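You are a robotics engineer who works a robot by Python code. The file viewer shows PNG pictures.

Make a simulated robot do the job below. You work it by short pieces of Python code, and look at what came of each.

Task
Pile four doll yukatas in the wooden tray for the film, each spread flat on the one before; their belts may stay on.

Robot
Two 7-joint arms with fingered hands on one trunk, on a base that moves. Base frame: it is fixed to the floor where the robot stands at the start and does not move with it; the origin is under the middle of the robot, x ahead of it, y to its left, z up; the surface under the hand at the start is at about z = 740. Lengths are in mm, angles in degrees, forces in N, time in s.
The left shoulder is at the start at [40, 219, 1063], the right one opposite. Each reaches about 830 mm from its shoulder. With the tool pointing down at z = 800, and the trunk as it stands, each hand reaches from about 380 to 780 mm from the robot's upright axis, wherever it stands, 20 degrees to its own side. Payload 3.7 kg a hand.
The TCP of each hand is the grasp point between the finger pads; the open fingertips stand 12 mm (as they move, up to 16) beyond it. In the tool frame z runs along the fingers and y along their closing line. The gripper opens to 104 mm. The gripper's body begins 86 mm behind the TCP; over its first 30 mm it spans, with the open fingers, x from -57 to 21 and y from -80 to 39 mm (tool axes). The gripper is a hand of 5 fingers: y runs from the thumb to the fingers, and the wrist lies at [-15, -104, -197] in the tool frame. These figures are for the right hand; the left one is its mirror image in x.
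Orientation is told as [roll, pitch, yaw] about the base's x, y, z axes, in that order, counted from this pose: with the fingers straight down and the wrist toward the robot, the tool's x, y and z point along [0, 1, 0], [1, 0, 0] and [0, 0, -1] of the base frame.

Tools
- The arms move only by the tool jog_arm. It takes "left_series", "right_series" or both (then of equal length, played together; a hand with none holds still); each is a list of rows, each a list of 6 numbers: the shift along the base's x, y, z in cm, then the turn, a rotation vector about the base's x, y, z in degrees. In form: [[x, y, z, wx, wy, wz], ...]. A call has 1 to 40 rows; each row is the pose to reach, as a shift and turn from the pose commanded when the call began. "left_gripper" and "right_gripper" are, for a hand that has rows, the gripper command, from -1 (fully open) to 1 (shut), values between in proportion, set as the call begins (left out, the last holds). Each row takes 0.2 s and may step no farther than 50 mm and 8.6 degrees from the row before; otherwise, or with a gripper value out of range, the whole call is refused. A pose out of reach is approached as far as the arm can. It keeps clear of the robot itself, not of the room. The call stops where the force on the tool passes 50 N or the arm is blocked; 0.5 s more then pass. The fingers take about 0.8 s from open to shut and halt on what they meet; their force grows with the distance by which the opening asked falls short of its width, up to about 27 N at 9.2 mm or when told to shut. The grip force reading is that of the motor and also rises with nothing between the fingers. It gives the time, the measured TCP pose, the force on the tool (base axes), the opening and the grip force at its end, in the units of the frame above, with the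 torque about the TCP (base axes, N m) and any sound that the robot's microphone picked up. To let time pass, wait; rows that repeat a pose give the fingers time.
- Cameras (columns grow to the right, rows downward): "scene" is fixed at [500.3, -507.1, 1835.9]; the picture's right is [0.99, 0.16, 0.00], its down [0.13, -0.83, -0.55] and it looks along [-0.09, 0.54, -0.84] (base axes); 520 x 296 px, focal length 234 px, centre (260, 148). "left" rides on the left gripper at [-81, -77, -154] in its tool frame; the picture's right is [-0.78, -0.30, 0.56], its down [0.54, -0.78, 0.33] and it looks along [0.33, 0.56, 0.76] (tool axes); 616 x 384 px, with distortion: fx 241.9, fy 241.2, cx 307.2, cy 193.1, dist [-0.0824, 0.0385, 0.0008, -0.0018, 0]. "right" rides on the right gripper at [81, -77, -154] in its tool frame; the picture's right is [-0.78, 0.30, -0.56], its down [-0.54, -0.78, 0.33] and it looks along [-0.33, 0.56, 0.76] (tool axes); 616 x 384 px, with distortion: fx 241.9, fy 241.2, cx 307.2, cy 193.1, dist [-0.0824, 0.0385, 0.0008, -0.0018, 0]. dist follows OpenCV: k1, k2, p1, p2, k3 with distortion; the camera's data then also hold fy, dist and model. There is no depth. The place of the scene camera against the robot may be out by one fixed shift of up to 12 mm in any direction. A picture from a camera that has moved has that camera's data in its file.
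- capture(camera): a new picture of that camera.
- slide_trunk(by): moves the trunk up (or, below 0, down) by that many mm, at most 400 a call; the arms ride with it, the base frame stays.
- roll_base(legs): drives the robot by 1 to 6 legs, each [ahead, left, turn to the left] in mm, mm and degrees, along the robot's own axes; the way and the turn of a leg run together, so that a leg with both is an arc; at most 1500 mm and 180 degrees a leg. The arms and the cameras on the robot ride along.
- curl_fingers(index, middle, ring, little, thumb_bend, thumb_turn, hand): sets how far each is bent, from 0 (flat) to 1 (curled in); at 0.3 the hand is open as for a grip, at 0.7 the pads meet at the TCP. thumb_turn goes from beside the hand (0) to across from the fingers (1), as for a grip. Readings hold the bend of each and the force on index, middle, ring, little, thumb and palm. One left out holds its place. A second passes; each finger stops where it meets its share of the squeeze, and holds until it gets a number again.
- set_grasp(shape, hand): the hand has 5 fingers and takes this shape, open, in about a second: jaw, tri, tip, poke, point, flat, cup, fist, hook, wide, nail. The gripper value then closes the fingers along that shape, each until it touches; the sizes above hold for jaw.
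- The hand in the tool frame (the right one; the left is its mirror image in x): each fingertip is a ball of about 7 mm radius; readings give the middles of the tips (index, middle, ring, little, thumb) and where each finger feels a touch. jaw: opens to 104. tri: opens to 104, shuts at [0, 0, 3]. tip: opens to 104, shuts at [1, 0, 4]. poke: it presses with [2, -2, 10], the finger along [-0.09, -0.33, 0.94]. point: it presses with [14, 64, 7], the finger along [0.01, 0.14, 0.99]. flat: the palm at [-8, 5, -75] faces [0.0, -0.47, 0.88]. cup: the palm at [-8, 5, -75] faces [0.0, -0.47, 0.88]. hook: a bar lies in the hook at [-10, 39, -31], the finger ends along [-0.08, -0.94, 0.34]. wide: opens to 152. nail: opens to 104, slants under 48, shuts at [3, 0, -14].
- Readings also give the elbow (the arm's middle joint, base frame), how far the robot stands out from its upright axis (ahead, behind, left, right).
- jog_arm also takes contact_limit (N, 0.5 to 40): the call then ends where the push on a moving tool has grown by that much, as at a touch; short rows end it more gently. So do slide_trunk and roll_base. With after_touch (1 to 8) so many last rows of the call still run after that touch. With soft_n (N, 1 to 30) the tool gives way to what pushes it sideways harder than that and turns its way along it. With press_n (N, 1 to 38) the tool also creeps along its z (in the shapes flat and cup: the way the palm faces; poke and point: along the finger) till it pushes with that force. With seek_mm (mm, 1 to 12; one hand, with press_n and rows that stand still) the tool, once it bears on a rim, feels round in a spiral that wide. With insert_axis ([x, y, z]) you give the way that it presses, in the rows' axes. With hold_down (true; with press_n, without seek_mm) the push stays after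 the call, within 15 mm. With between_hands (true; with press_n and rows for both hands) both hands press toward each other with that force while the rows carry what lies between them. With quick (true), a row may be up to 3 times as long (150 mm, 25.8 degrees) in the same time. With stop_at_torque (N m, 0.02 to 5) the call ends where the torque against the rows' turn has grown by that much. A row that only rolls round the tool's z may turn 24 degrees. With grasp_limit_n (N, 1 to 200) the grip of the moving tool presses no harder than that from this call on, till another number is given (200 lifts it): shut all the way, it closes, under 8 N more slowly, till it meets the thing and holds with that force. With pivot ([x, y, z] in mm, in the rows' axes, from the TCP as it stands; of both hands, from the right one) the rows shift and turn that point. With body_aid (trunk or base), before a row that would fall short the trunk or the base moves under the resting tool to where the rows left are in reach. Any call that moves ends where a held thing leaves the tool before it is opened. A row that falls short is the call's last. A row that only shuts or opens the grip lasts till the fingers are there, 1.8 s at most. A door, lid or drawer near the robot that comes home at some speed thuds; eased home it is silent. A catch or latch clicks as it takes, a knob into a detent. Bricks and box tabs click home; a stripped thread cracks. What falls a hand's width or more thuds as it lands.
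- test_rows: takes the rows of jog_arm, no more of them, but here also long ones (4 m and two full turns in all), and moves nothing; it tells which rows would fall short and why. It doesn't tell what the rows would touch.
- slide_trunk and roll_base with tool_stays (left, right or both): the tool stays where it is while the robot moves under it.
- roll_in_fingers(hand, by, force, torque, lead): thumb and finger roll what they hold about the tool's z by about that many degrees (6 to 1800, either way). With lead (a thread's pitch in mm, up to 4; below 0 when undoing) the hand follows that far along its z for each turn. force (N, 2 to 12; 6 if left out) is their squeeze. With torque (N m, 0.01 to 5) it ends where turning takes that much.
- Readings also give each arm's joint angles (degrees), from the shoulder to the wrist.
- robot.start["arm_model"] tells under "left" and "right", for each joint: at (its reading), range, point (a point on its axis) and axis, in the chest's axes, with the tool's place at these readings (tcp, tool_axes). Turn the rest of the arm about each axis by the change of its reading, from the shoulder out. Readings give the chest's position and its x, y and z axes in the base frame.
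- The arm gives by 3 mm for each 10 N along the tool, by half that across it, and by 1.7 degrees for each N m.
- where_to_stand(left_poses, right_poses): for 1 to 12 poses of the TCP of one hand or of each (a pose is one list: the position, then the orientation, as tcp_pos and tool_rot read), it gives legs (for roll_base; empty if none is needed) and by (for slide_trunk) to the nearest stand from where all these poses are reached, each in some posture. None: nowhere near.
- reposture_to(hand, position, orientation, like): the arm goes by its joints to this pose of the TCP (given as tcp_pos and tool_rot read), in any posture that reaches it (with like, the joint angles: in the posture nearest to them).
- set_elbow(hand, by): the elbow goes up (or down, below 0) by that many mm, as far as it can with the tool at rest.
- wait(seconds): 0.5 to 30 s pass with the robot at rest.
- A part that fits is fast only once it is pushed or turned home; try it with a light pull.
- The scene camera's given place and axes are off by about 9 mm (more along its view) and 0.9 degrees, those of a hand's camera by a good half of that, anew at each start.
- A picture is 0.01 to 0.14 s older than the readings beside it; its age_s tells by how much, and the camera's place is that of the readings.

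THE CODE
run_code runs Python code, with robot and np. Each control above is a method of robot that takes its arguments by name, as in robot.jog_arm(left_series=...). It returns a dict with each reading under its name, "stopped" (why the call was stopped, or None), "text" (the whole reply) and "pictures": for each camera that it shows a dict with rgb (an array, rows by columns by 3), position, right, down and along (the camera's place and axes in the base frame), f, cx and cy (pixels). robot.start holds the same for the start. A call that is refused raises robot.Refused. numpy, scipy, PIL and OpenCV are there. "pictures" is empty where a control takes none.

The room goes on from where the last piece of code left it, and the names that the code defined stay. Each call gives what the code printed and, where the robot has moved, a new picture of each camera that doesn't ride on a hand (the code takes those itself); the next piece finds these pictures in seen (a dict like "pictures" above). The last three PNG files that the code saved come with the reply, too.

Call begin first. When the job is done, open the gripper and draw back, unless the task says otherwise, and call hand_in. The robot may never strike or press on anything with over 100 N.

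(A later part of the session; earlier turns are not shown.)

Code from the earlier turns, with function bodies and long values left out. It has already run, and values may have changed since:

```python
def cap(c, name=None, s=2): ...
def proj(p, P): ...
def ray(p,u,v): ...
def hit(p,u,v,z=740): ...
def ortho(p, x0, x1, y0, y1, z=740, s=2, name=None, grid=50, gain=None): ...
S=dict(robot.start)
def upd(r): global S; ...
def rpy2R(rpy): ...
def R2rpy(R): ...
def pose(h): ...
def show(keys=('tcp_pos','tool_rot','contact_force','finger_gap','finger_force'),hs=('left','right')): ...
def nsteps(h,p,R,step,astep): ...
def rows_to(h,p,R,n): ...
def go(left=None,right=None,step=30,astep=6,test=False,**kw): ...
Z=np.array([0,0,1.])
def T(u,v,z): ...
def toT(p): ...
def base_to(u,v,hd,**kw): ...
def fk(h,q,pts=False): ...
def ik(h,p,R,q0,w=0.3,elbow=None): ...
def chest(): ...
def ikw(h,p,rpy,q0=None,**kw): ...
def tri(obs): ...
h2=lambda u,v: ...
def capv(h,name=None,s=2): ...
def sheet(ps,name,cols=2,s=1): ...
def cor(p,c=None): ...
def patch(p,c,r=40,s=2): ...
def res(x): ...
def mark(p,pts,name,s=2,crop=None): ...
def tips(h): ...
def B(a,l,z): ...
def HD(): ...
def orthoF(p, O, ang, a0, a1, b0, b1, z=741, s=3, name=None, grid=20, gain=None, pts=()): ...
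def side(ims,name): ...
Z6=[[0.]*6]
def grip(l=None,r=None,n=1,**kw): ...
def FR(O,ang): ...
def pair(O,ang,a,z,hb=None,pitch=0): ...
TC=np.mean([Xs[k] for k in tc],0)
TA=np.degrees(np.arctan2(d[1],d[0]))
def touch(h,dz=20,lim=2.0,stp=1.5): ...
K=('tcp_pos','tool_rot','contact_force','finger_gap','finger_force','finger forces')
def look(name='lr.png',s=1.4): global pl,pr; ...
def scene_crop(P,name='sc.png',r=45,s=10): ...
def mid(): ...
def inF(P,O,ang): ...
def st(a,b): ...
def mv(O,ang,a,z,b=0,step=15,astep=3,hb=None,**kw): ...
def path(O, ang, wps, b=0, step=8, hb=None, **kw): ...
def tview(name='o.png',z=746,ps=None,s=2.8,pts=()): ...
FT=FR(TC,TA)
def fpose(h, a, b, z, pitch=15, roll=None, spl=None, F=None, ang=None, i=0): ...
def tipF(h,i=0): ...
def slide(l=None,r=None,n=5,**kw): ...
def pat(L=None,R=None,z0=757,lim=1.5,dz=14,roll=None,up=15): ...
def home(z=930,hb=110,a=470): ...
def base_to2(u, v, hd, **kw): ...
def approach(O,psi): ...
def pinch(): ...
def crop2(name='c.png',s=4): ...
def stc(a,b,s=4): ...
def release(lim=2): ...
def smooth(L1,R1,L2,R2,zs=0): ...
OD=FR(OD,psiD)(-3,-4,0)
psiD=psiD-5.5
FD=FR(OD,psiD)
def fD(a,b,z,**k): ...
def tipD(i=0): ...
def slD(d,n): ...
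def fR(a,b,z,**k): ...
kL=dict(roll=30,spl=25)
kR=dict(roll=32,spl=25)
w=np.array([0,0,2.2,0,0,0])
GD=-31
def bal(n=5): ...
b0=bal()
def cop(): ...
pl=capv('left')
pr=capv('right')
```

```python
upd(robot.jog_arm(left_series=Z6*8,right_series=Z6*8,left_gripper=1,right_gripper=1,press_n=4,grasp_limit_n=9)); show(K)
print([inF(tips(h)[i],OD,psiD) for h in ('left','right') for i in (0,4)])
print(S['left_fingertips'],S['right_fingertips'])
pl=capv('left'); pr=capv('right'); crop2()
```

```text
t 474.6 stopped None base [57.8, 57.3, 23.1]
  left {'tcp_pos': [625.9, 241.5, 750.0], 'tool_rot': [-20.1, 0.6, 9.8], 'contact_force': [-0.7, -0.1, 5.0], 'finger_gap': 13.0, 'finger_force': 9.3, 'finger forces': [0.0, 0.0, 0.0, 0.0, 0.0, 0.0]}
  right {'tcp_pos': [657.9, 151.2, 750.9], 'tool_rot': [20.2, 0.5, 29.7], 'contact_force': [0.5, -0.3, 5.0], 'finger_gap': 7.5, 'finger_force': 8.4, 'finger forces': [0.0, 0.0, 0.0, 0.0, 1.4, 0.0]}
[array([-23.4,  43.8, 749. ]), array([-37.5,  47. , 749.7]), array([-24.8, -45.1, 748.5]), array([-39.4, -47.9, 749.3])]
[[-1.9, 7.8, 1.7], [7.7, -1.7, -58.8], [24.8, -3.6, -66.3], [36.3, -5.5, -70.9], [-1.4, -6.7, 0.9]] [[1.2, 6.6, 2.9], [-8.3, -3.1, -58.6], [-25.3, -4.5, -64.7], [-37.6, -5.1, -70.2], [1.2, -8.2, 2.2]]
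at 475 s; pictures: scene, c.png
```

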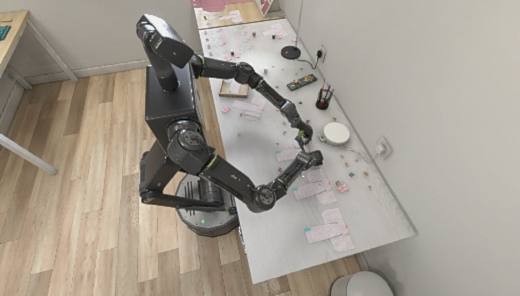

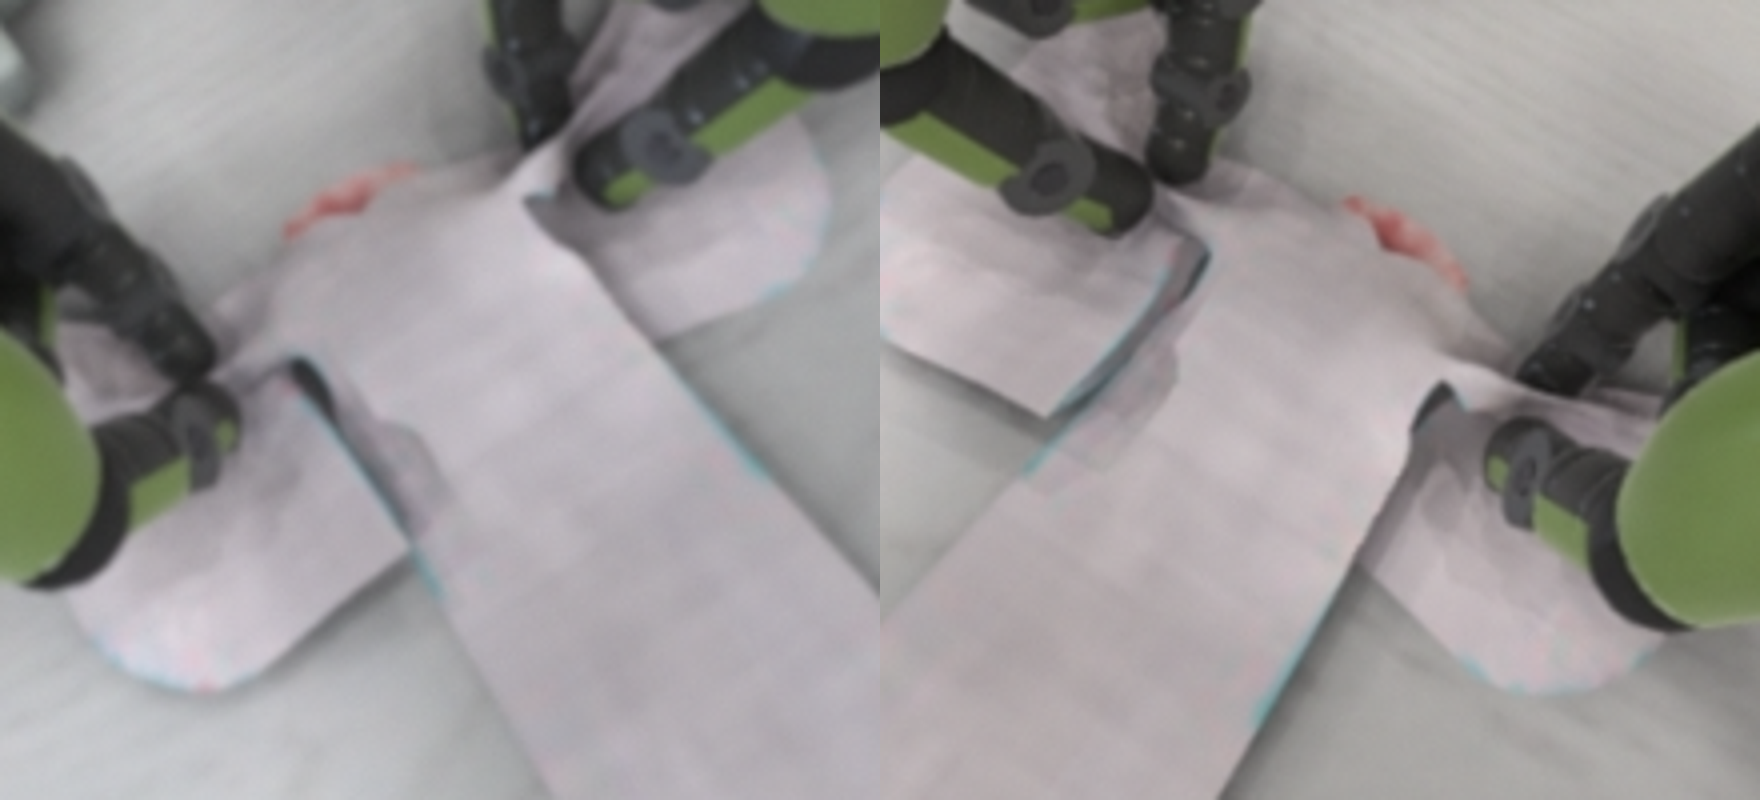

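```python
mD=inF(mid()[0],OD,psiD); print(mD,mid()[2]); HB=mid()[2]/2
go(**pair(FD(0,mD[1],0),psiD,GD,790,pitch=0.5),step=5); show(K)
print(S['left_fingertips'],S['right_fingertips'])
pl=capv('left'); pr=capv('right'); crop2()
```

```text
[-30.8  -0.4 750.4] 95.80657597472107
t 476.8 stopped None base [57.8, 57.3, 23.1]
  left {'tcp_pos': [625.8, 241.5, 789.1], 'tool_rot': [-20.1, 0.7, 9.8], 'contact_force': [1.2, -0.4, 0.5], 'finger_gap': 12.6, 'finger_force': 9.1, 'finger forces': [0.0, 0.0, 0.0, 0.0, 0.0, 0.0]}
  right {'tcp_pos': [657.3, 149.3, 788.0], 'tool_rot': [20.2, 0.7, 29.7], 'contact_force': [0.0, 0.3, -0.4], 'finger_gap': 6.8, 'finger_force': 3.9, 'finger forces': [0.0, 0.0, 0.1, 0.0, 0.1, 0.0]}
[[-1.9, 7.8, 1.7], [7.7, -1.7, -58.8], [24.8, -3.6, -66.3], [36.3, -5.5, -70.9], [-1.4, -6.7, 0.9]] [[0.4, 7.8, 2.6], [-8.9, -2.9, -55.7], [-25.1, -5.0, -63.5], [-37.4, -5.8, -68.6], [1.2, -8.2, 2.2]]
at 477 s; pictures: scene, c.png
```

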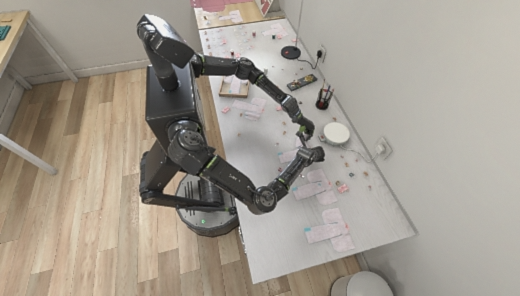

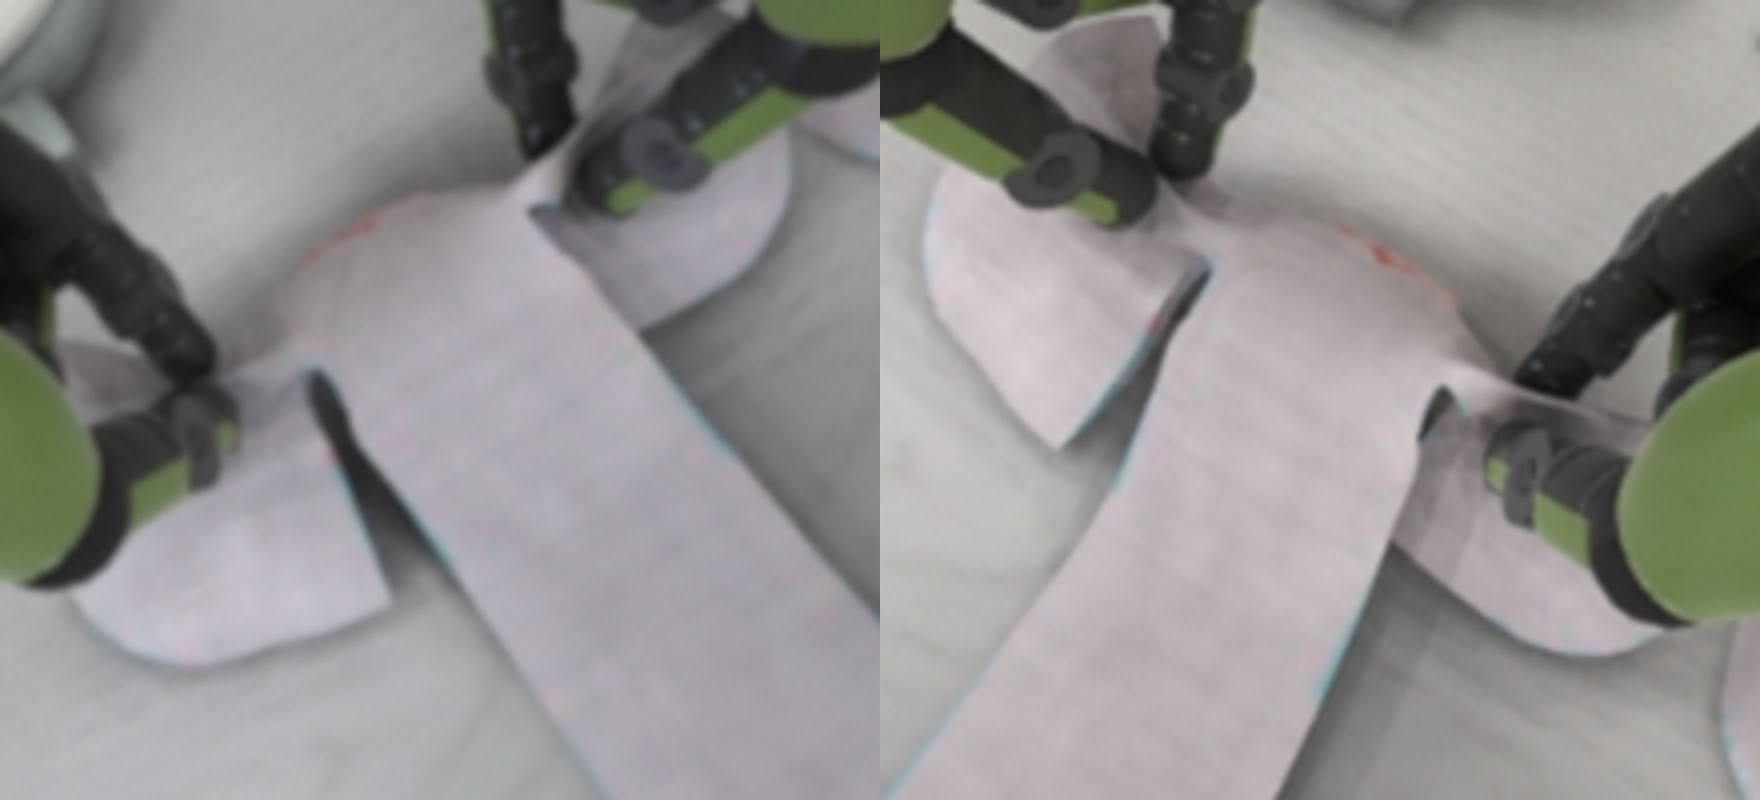

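```python
HB=47
go(**pair(FD(0,mD[1],0),psiD,GD-70,975),step=12); show(K)
look('lr0.png')
go(**pair(FD(0,40,0),psiD,GD-160,975),step=12); show(K)
pl=capv('left'); pr=capv('right'); crop2()
```

```text
t 480.7 stopped None base [57.8, 57.3, 23.1]
  left {'tcp_pos': [558.6, 215.1, 974.0], 'tool_rot': [-19.9, 0.1, 9.5], 'contact_force': [0.4, -0.2, 0.4], 'finger_gap': 12.6, 'finger_force': 8.9, 'finger forces': [0.1, 0.0, 0.0, 0.0, 0.0, 0.1]}
  right {'tcp_pos': [593.2, 128.9, 976.0], 'tool_rot': [20.0, 0.1, 29.5], 'contact_force': [0.2, 1.4, 0.1], 'finger_gap': 6.8, 'finger_force': 4.1, 'finger forces': [0.0, 0.0, 0.0, 0.0, 0.0, 0.0]}
t 483.8 stopped None base [57.8, 57.3, 23.1]
  left {'tcp_pos': [462.0, 226.3, 975.1], 'tool_rot': [-19.9, -0.2, 9.4], 'contact_force': [0.1, 0.1, 0.7], 'finger_gap': 12.6, 'finger_force': 9.1, 'finger forces': [0.0, 0.0, 0.2, 0.0, 0.1, 0.0]}
  right {'tcp_pos': [492.3, 136.5, 974.1], 'tool_rot': [20.0, -0.2, 30.0], 'contact_force': [1.2, -0.8, 0.2], 'finger_gap': 6.8, 'finger_force': 3.6, 'finger forces': [0.1, 0.0, 0.1, 0.0, 0.0, 0.0]}
at 484 s; pictures: scene, lr0.png, c.png
```

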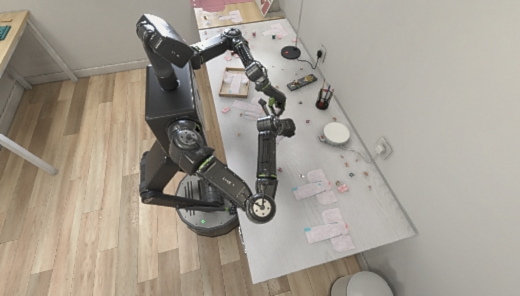

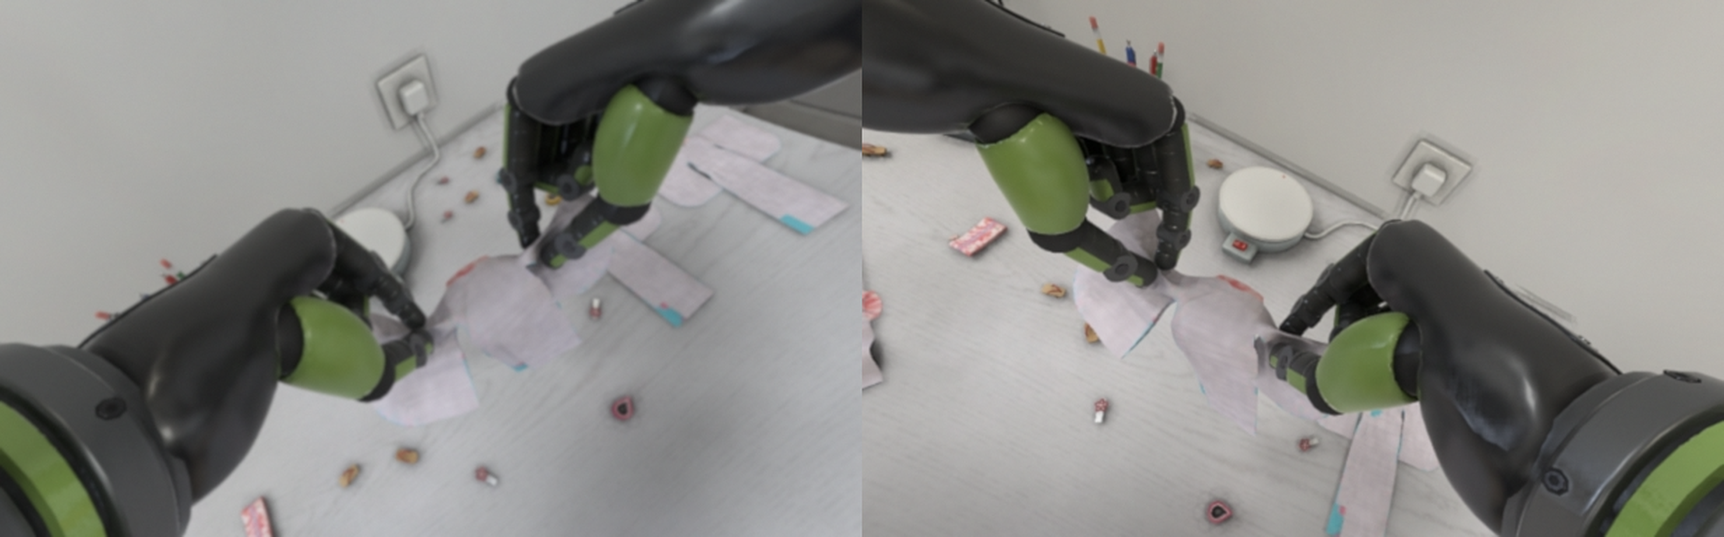

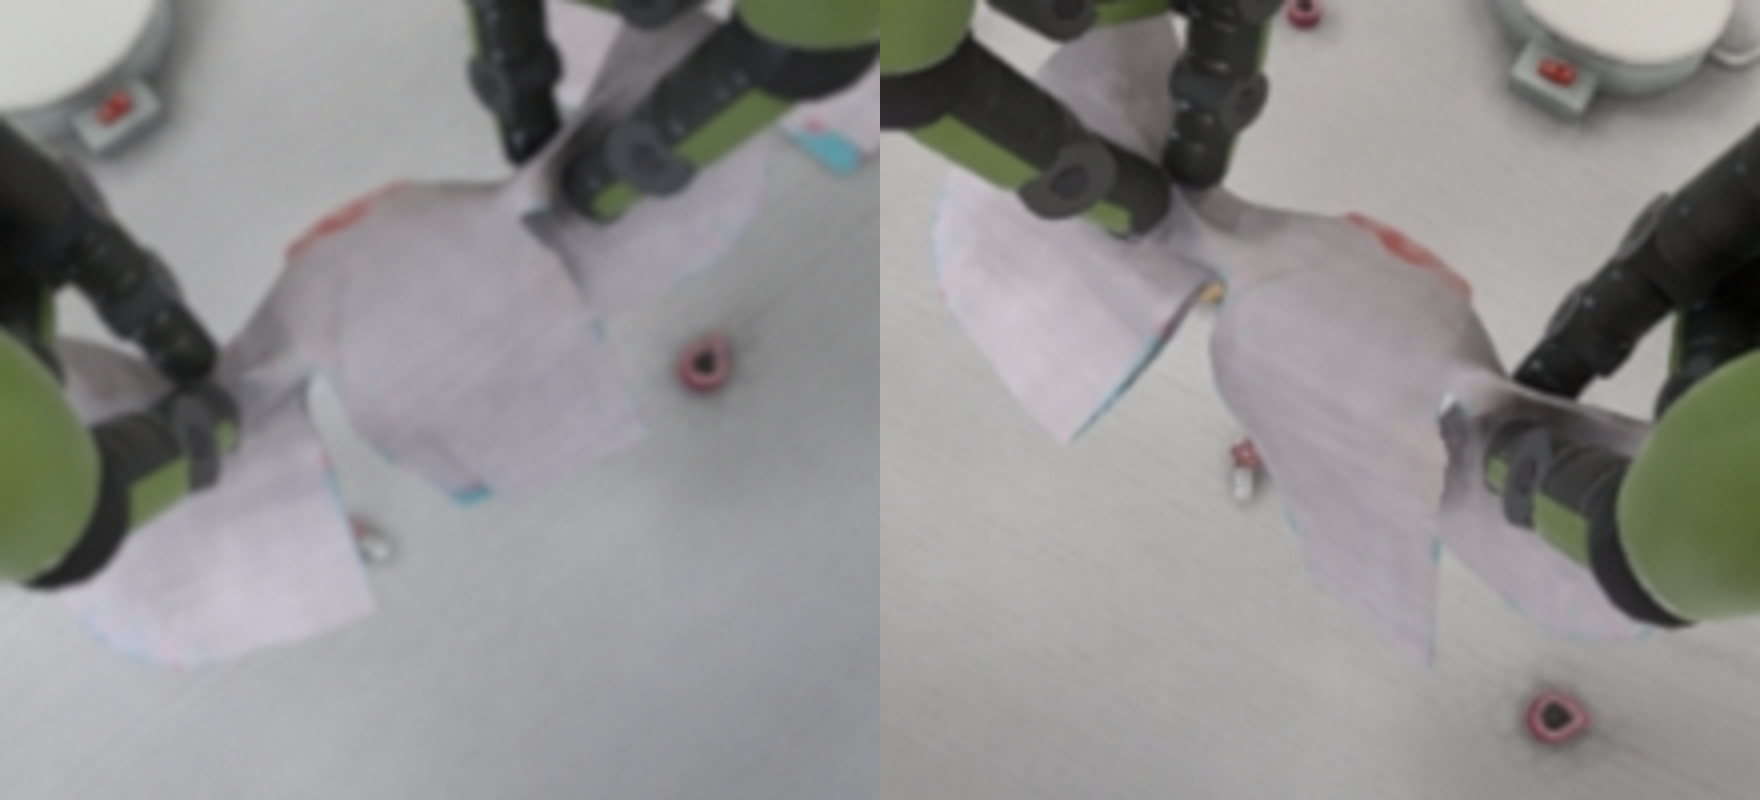

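```python
base_to(15,222,74)
mv(TC,TA,-70,952,step=12); show()
upd(robot.wait(seconds=1.5))
pl=capv('left'); pr=capv('right'); crop2()
```

```text
base uv [ 12.7 210.4] 75.5 None
t 490.9 stopped None base [-72.2, 198.0, 75.5]
  left {'tcp_pos': [104.0, 582.4, 951.1], 'tool_rot': [-19.7, 0.0, 84.9], 'contact_force': [-0.1, 0.3, 0.6], 'finger_gap': 12.6, 'finger_force': 9.1}
  right {'tcp_pos': [200.9, 589.7, 953.5], 'tool_rot': [20.1, 0.0, 104.8], 'contact_force': [-0.1, -0.2, -0.7], 'finger_gap': 6.4, 'finger_force': 3.9}
at 492 s; pictures: scene, c.png
```

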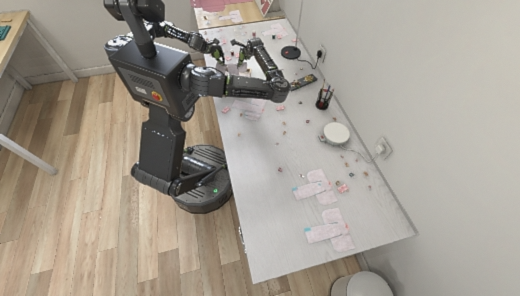

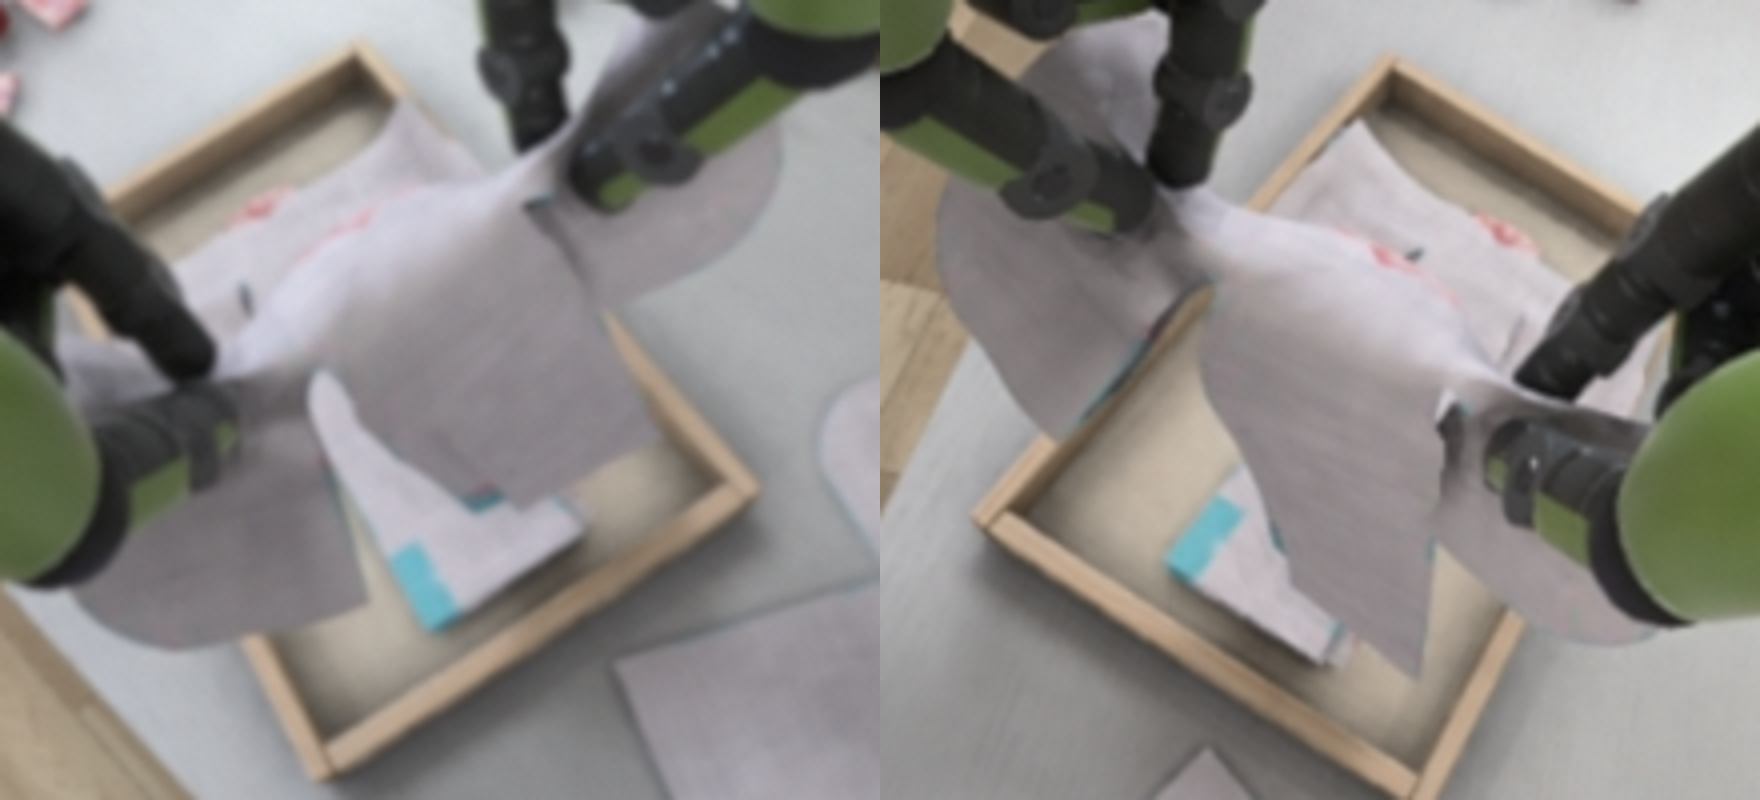

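```python
print('hemL',stc((523,510),(1293,582)),'hemR',stc((661,432),(1417,683)),'cyanL',stc((476,514),(1279,553)))
print('pitL',stc((322,370),(1207,287)),'pitR',stc((540,200),(1453,400)))
print('pile hemL',stc((432,634),(1166,566)), 'collar',stc((358,218),(1392,258)))
print(inF(pose('left')[0],TC,TA),inF(pose('right')[0],TC,TA))
```

```text
hemL (array([-96.8, -13.1, 791.7]), [2.0, 2.0]) hemR (array([-103. ,  -63.1,  802.7]), [1.0, 1.0]) cyanL (array([-86.6,  -1.9, 769.4]), [0.8, 0.8])
pitL (array([-79.3,  25.5, 939.9]), [0.3, 0.3]) pitR (array([-77. , -29.9, 951.1]), [1.1, 1.1])
pile hemL (array([-106.7,   33.7,  732.2]), [1.7, 1.7]) collar (array([-49.6,  -0.8, 935. ]), [1.0, 1.0])
[-68.7  48.2 951.4] [-69.6 -48.8 953.6]
at 492 s; pictures: none, as the robot has not moved
```

```python
def pairD(a,z,b,dz,pitch=0):
    P=pair(FT(0,b,0),TA,a,z,pitch=pitch)
    return dict(left=(P['left'][0]+Z*dz/2,P['left'][1]),right=(P['right'][0]-Z*dz/2,P['right'][1]))
def pathD(wps,step=7):
    l,r_=pose('left')[0],pose('right')[0]; c=inF((l+r_)/2,TC,TA); prev=np.array([c[0],c[2],c[1],l[2]-r_[2]]); rows={'left':[],'right':[]}
    for w in wps:
        w=np.array(w,float); n=max(1,int(np.ceil(np.linalg.norm(w-prev)/step)))
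        for i in range(1,n+1):
            for h,(p,o) in pairD(*(prev+(w-prev)*i/n)).items(): rows[h]+=rows_to(h,p,rpy2R(o),1)
        prev=w
    r=upd(robot.jog_arm(left_series=rows['left'],right_series=rows['right']))
    print(inF(pose('left')[0],TC,TA),inF(pose('right')[0],TC,TA),r['stopped'])
pathD([(-76,945,6,14)],step=4)
upd(robot.wait(seconds=1))
pl=capv('left'); pr=capv('right'); crop2()
```

```text
[-76.3  52.1 951. ] [-77.3 -41.5 936.1] None
at 495 s; pictures: scene, c.png
```

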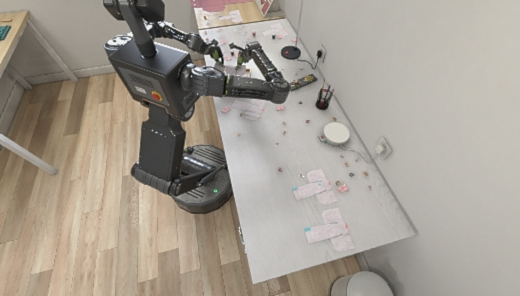

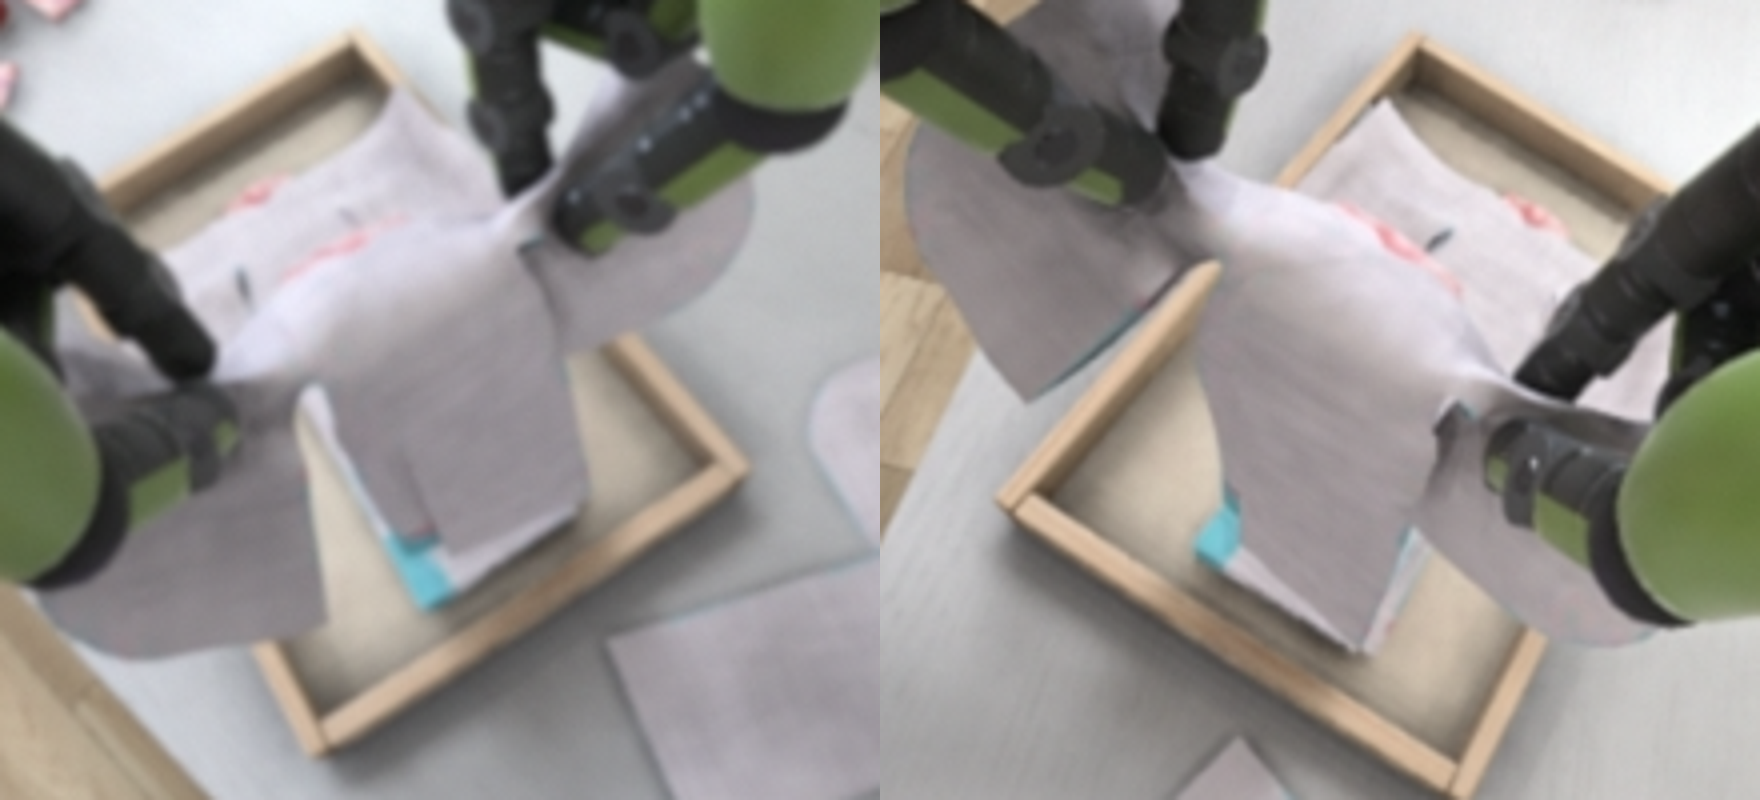

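```python
print('hemL',stc((446,563),(1243,558)),'hemR',stc((589,497),(1363,652)))
pathD([(-80,938,5,14),(-80,918,5,14),(-65,897,4,13),(-45,872,3,12),(-24,850,2,11)])
pl=capv('left'); pr=capv('right'); crop2(); tview(z=751)
```

```text
hemL (array([-98.1,  16.9, 738.3]), [0.6, 0.6]) hemR (array([-108.5,  -36.9,  765.1]), [1.3, 1.3])
[-24.6  49.5 856.1] [-25.2 -44.6 847.5] None
at 500 s; pictures: scene, c.png, o.png
```

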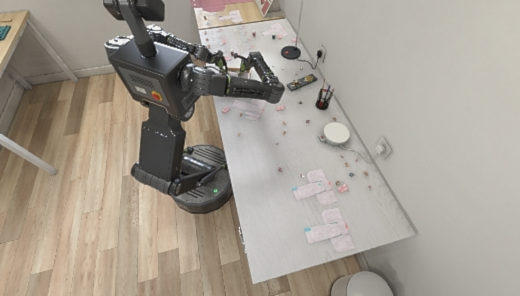

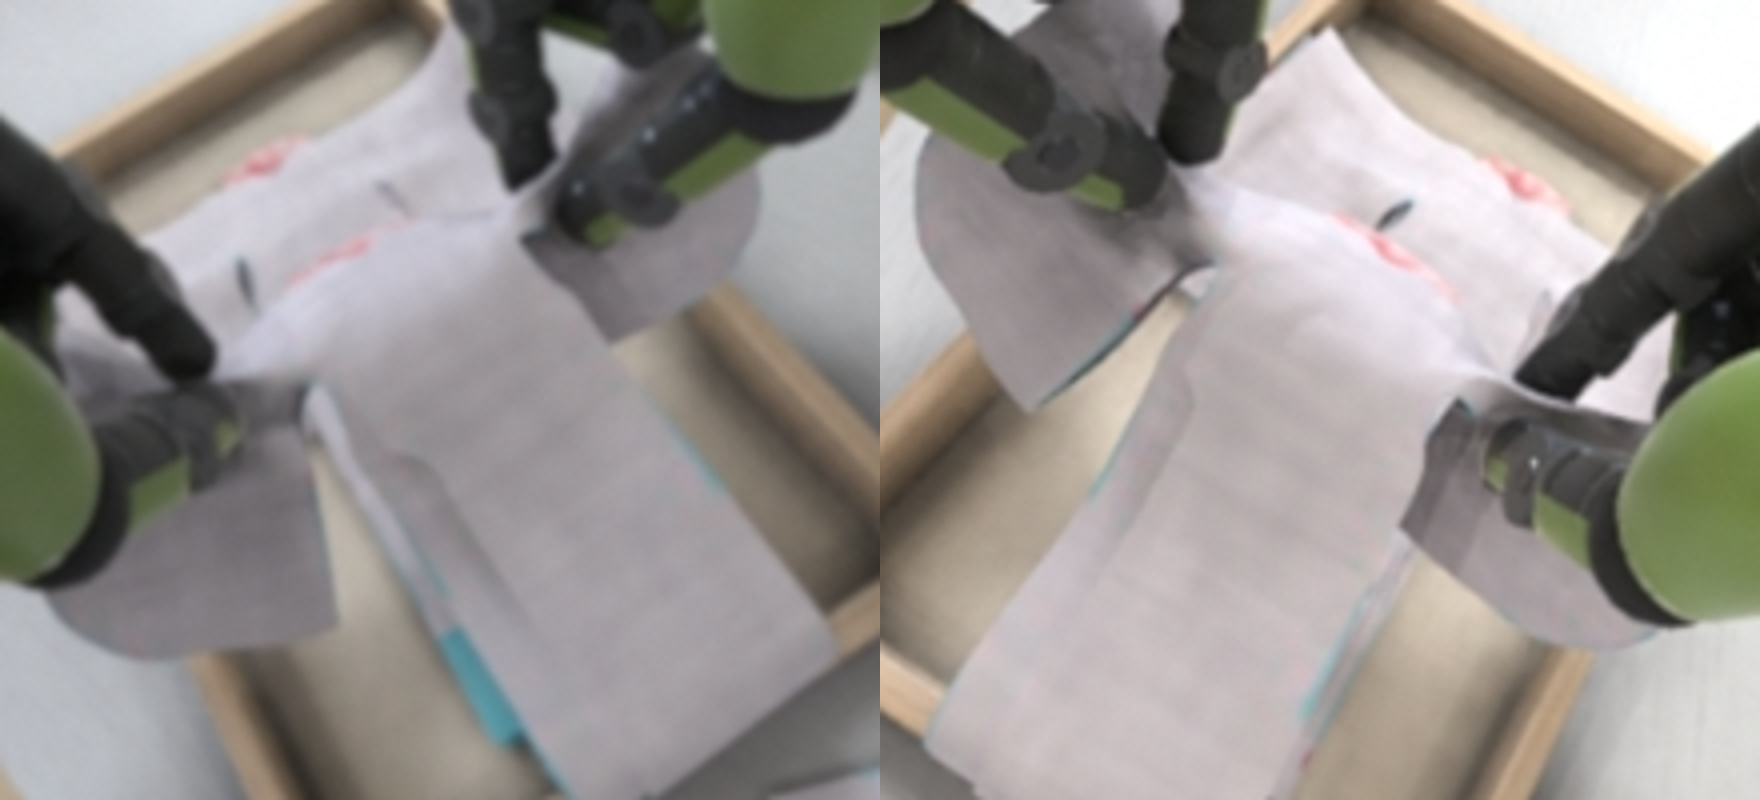

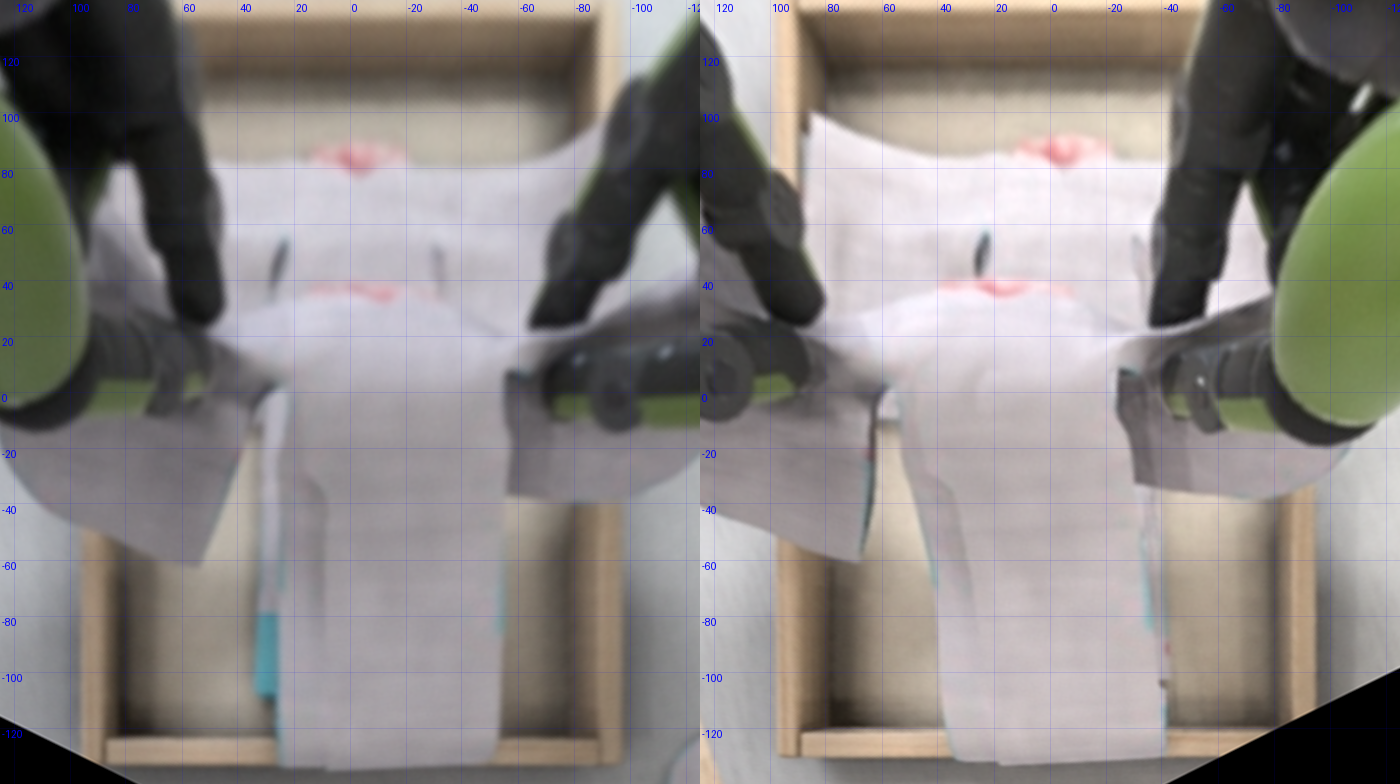

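```python
pathD([(-45,900,3,13),(-65,950,4,14),(-70,965,4,14)],step=9)
upd(robot.wait(seconds=1.5))
pl=capv('left'); pr=capv('right'); crop2(); tview(z=751)
```

```text
[-71.4  49.7 970.3] [-68.4 -43.4 956.2] None
at 504 s; pictures: scene, c.png, o.png
```

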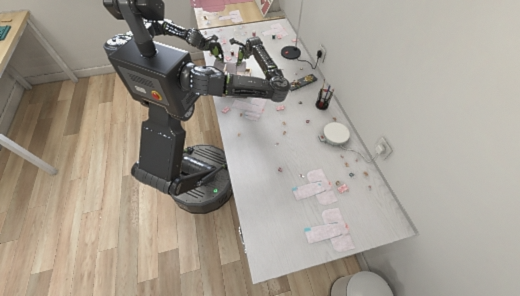

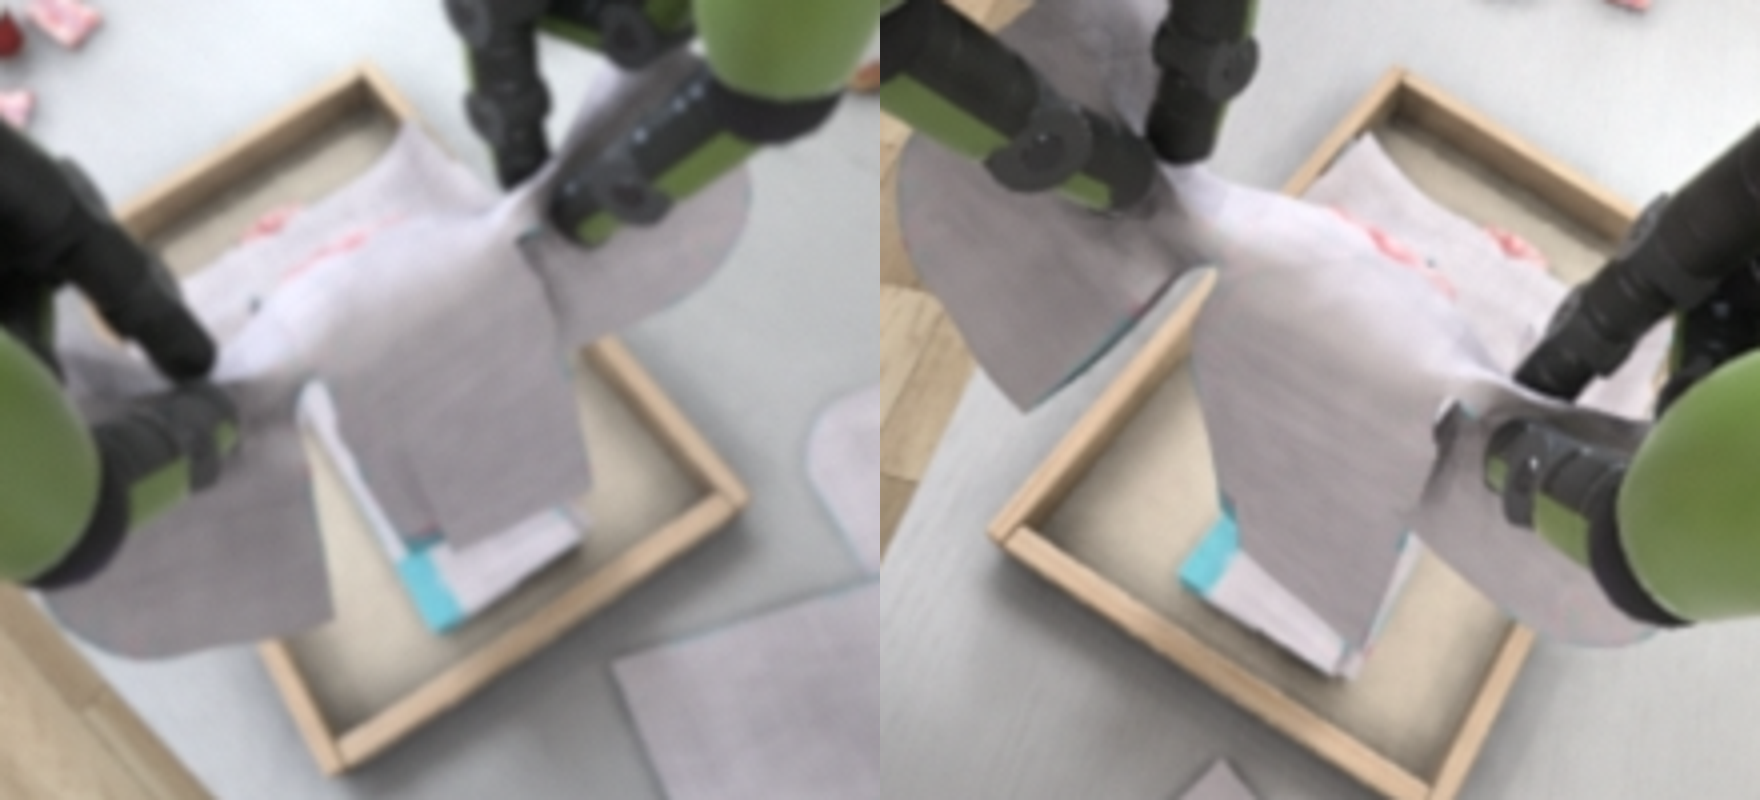

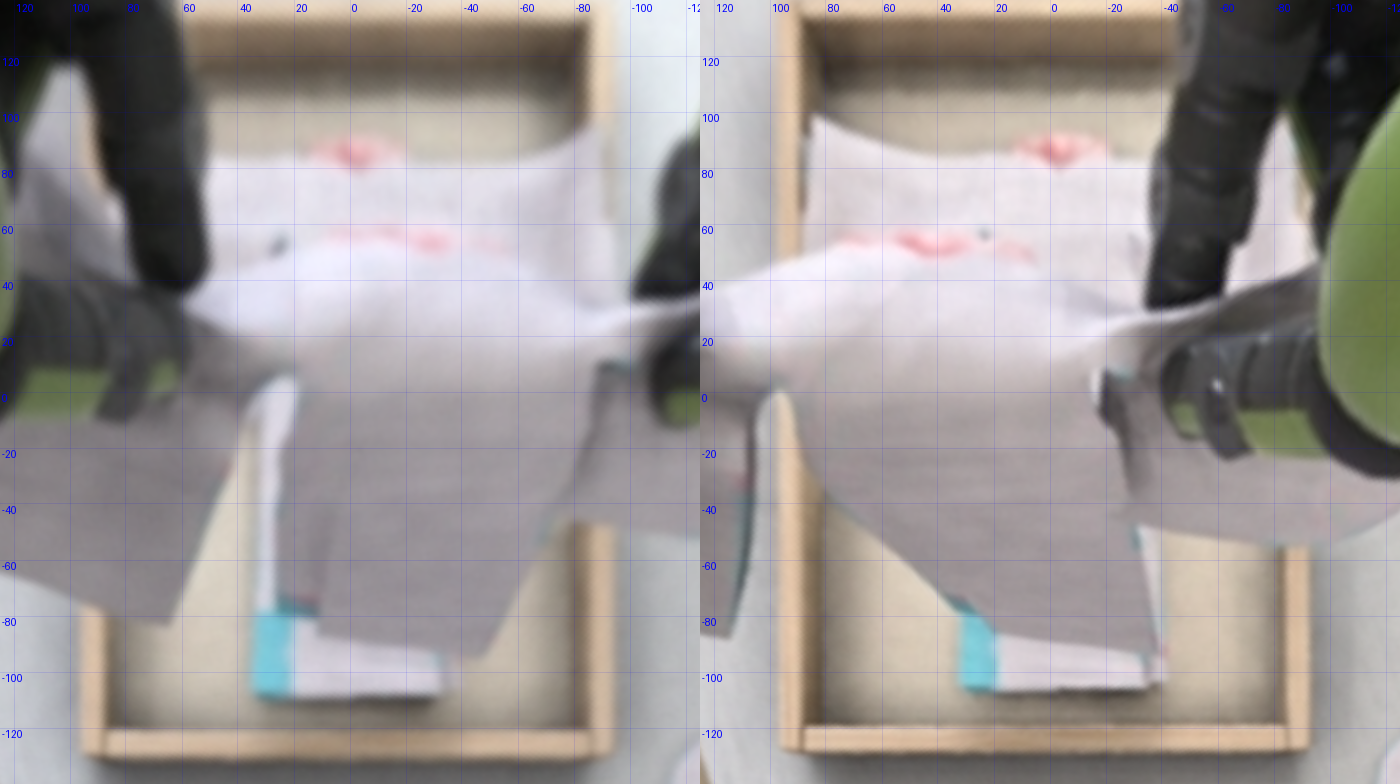

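```python
go(**pairD(-120,962,5,14),test=True)
pathD([(-120,962,5,14),(-120,930,5,14)],step=7)
print(S['left_joint angles'],S['right_joint angles'])
pl=capv('left'); pr=capv('right'); crop2('c0.png')
pathD([(-95,926,5,14),(-70,912,4,13)],step=6)
pl=capv('left'); pr=capv('right'); crop2(); tview(z=751)
```

```text
every row is in reach
left fingertips at the last pose, as now bent (base frame): [[108.0, 540.0, 970.0], [77.0, 533.0, 1024.0], [58.0, 533.0, 1024.0], [45.0, 533.0, 1025.0], [105.0, 526.0, 970.0]]
right fingertips at the last pose, as now bent (base frame): [[194.0, 546.0, 953.0], [225.0, 542.0, 1005.0], [242.0, 545.0, 1006.0], [255.0, 547.0, 1007.0], [198.0, 530.0, 954.0]]
[-120.2   52.8  938.5] [-122.   -42.   923.5] None
[78.2, 9.9, -90.7, 124.6, 37.4, -99.4, 125.3] [57.3, 71.5, -66.0, 125.5, 79.0, -48.2, 28.6]
[-68.6  49.8 919.6] [-69.  -42.7 905.1] None
at 510 s; pictures: scene, c0.png, c.png, o.png
```

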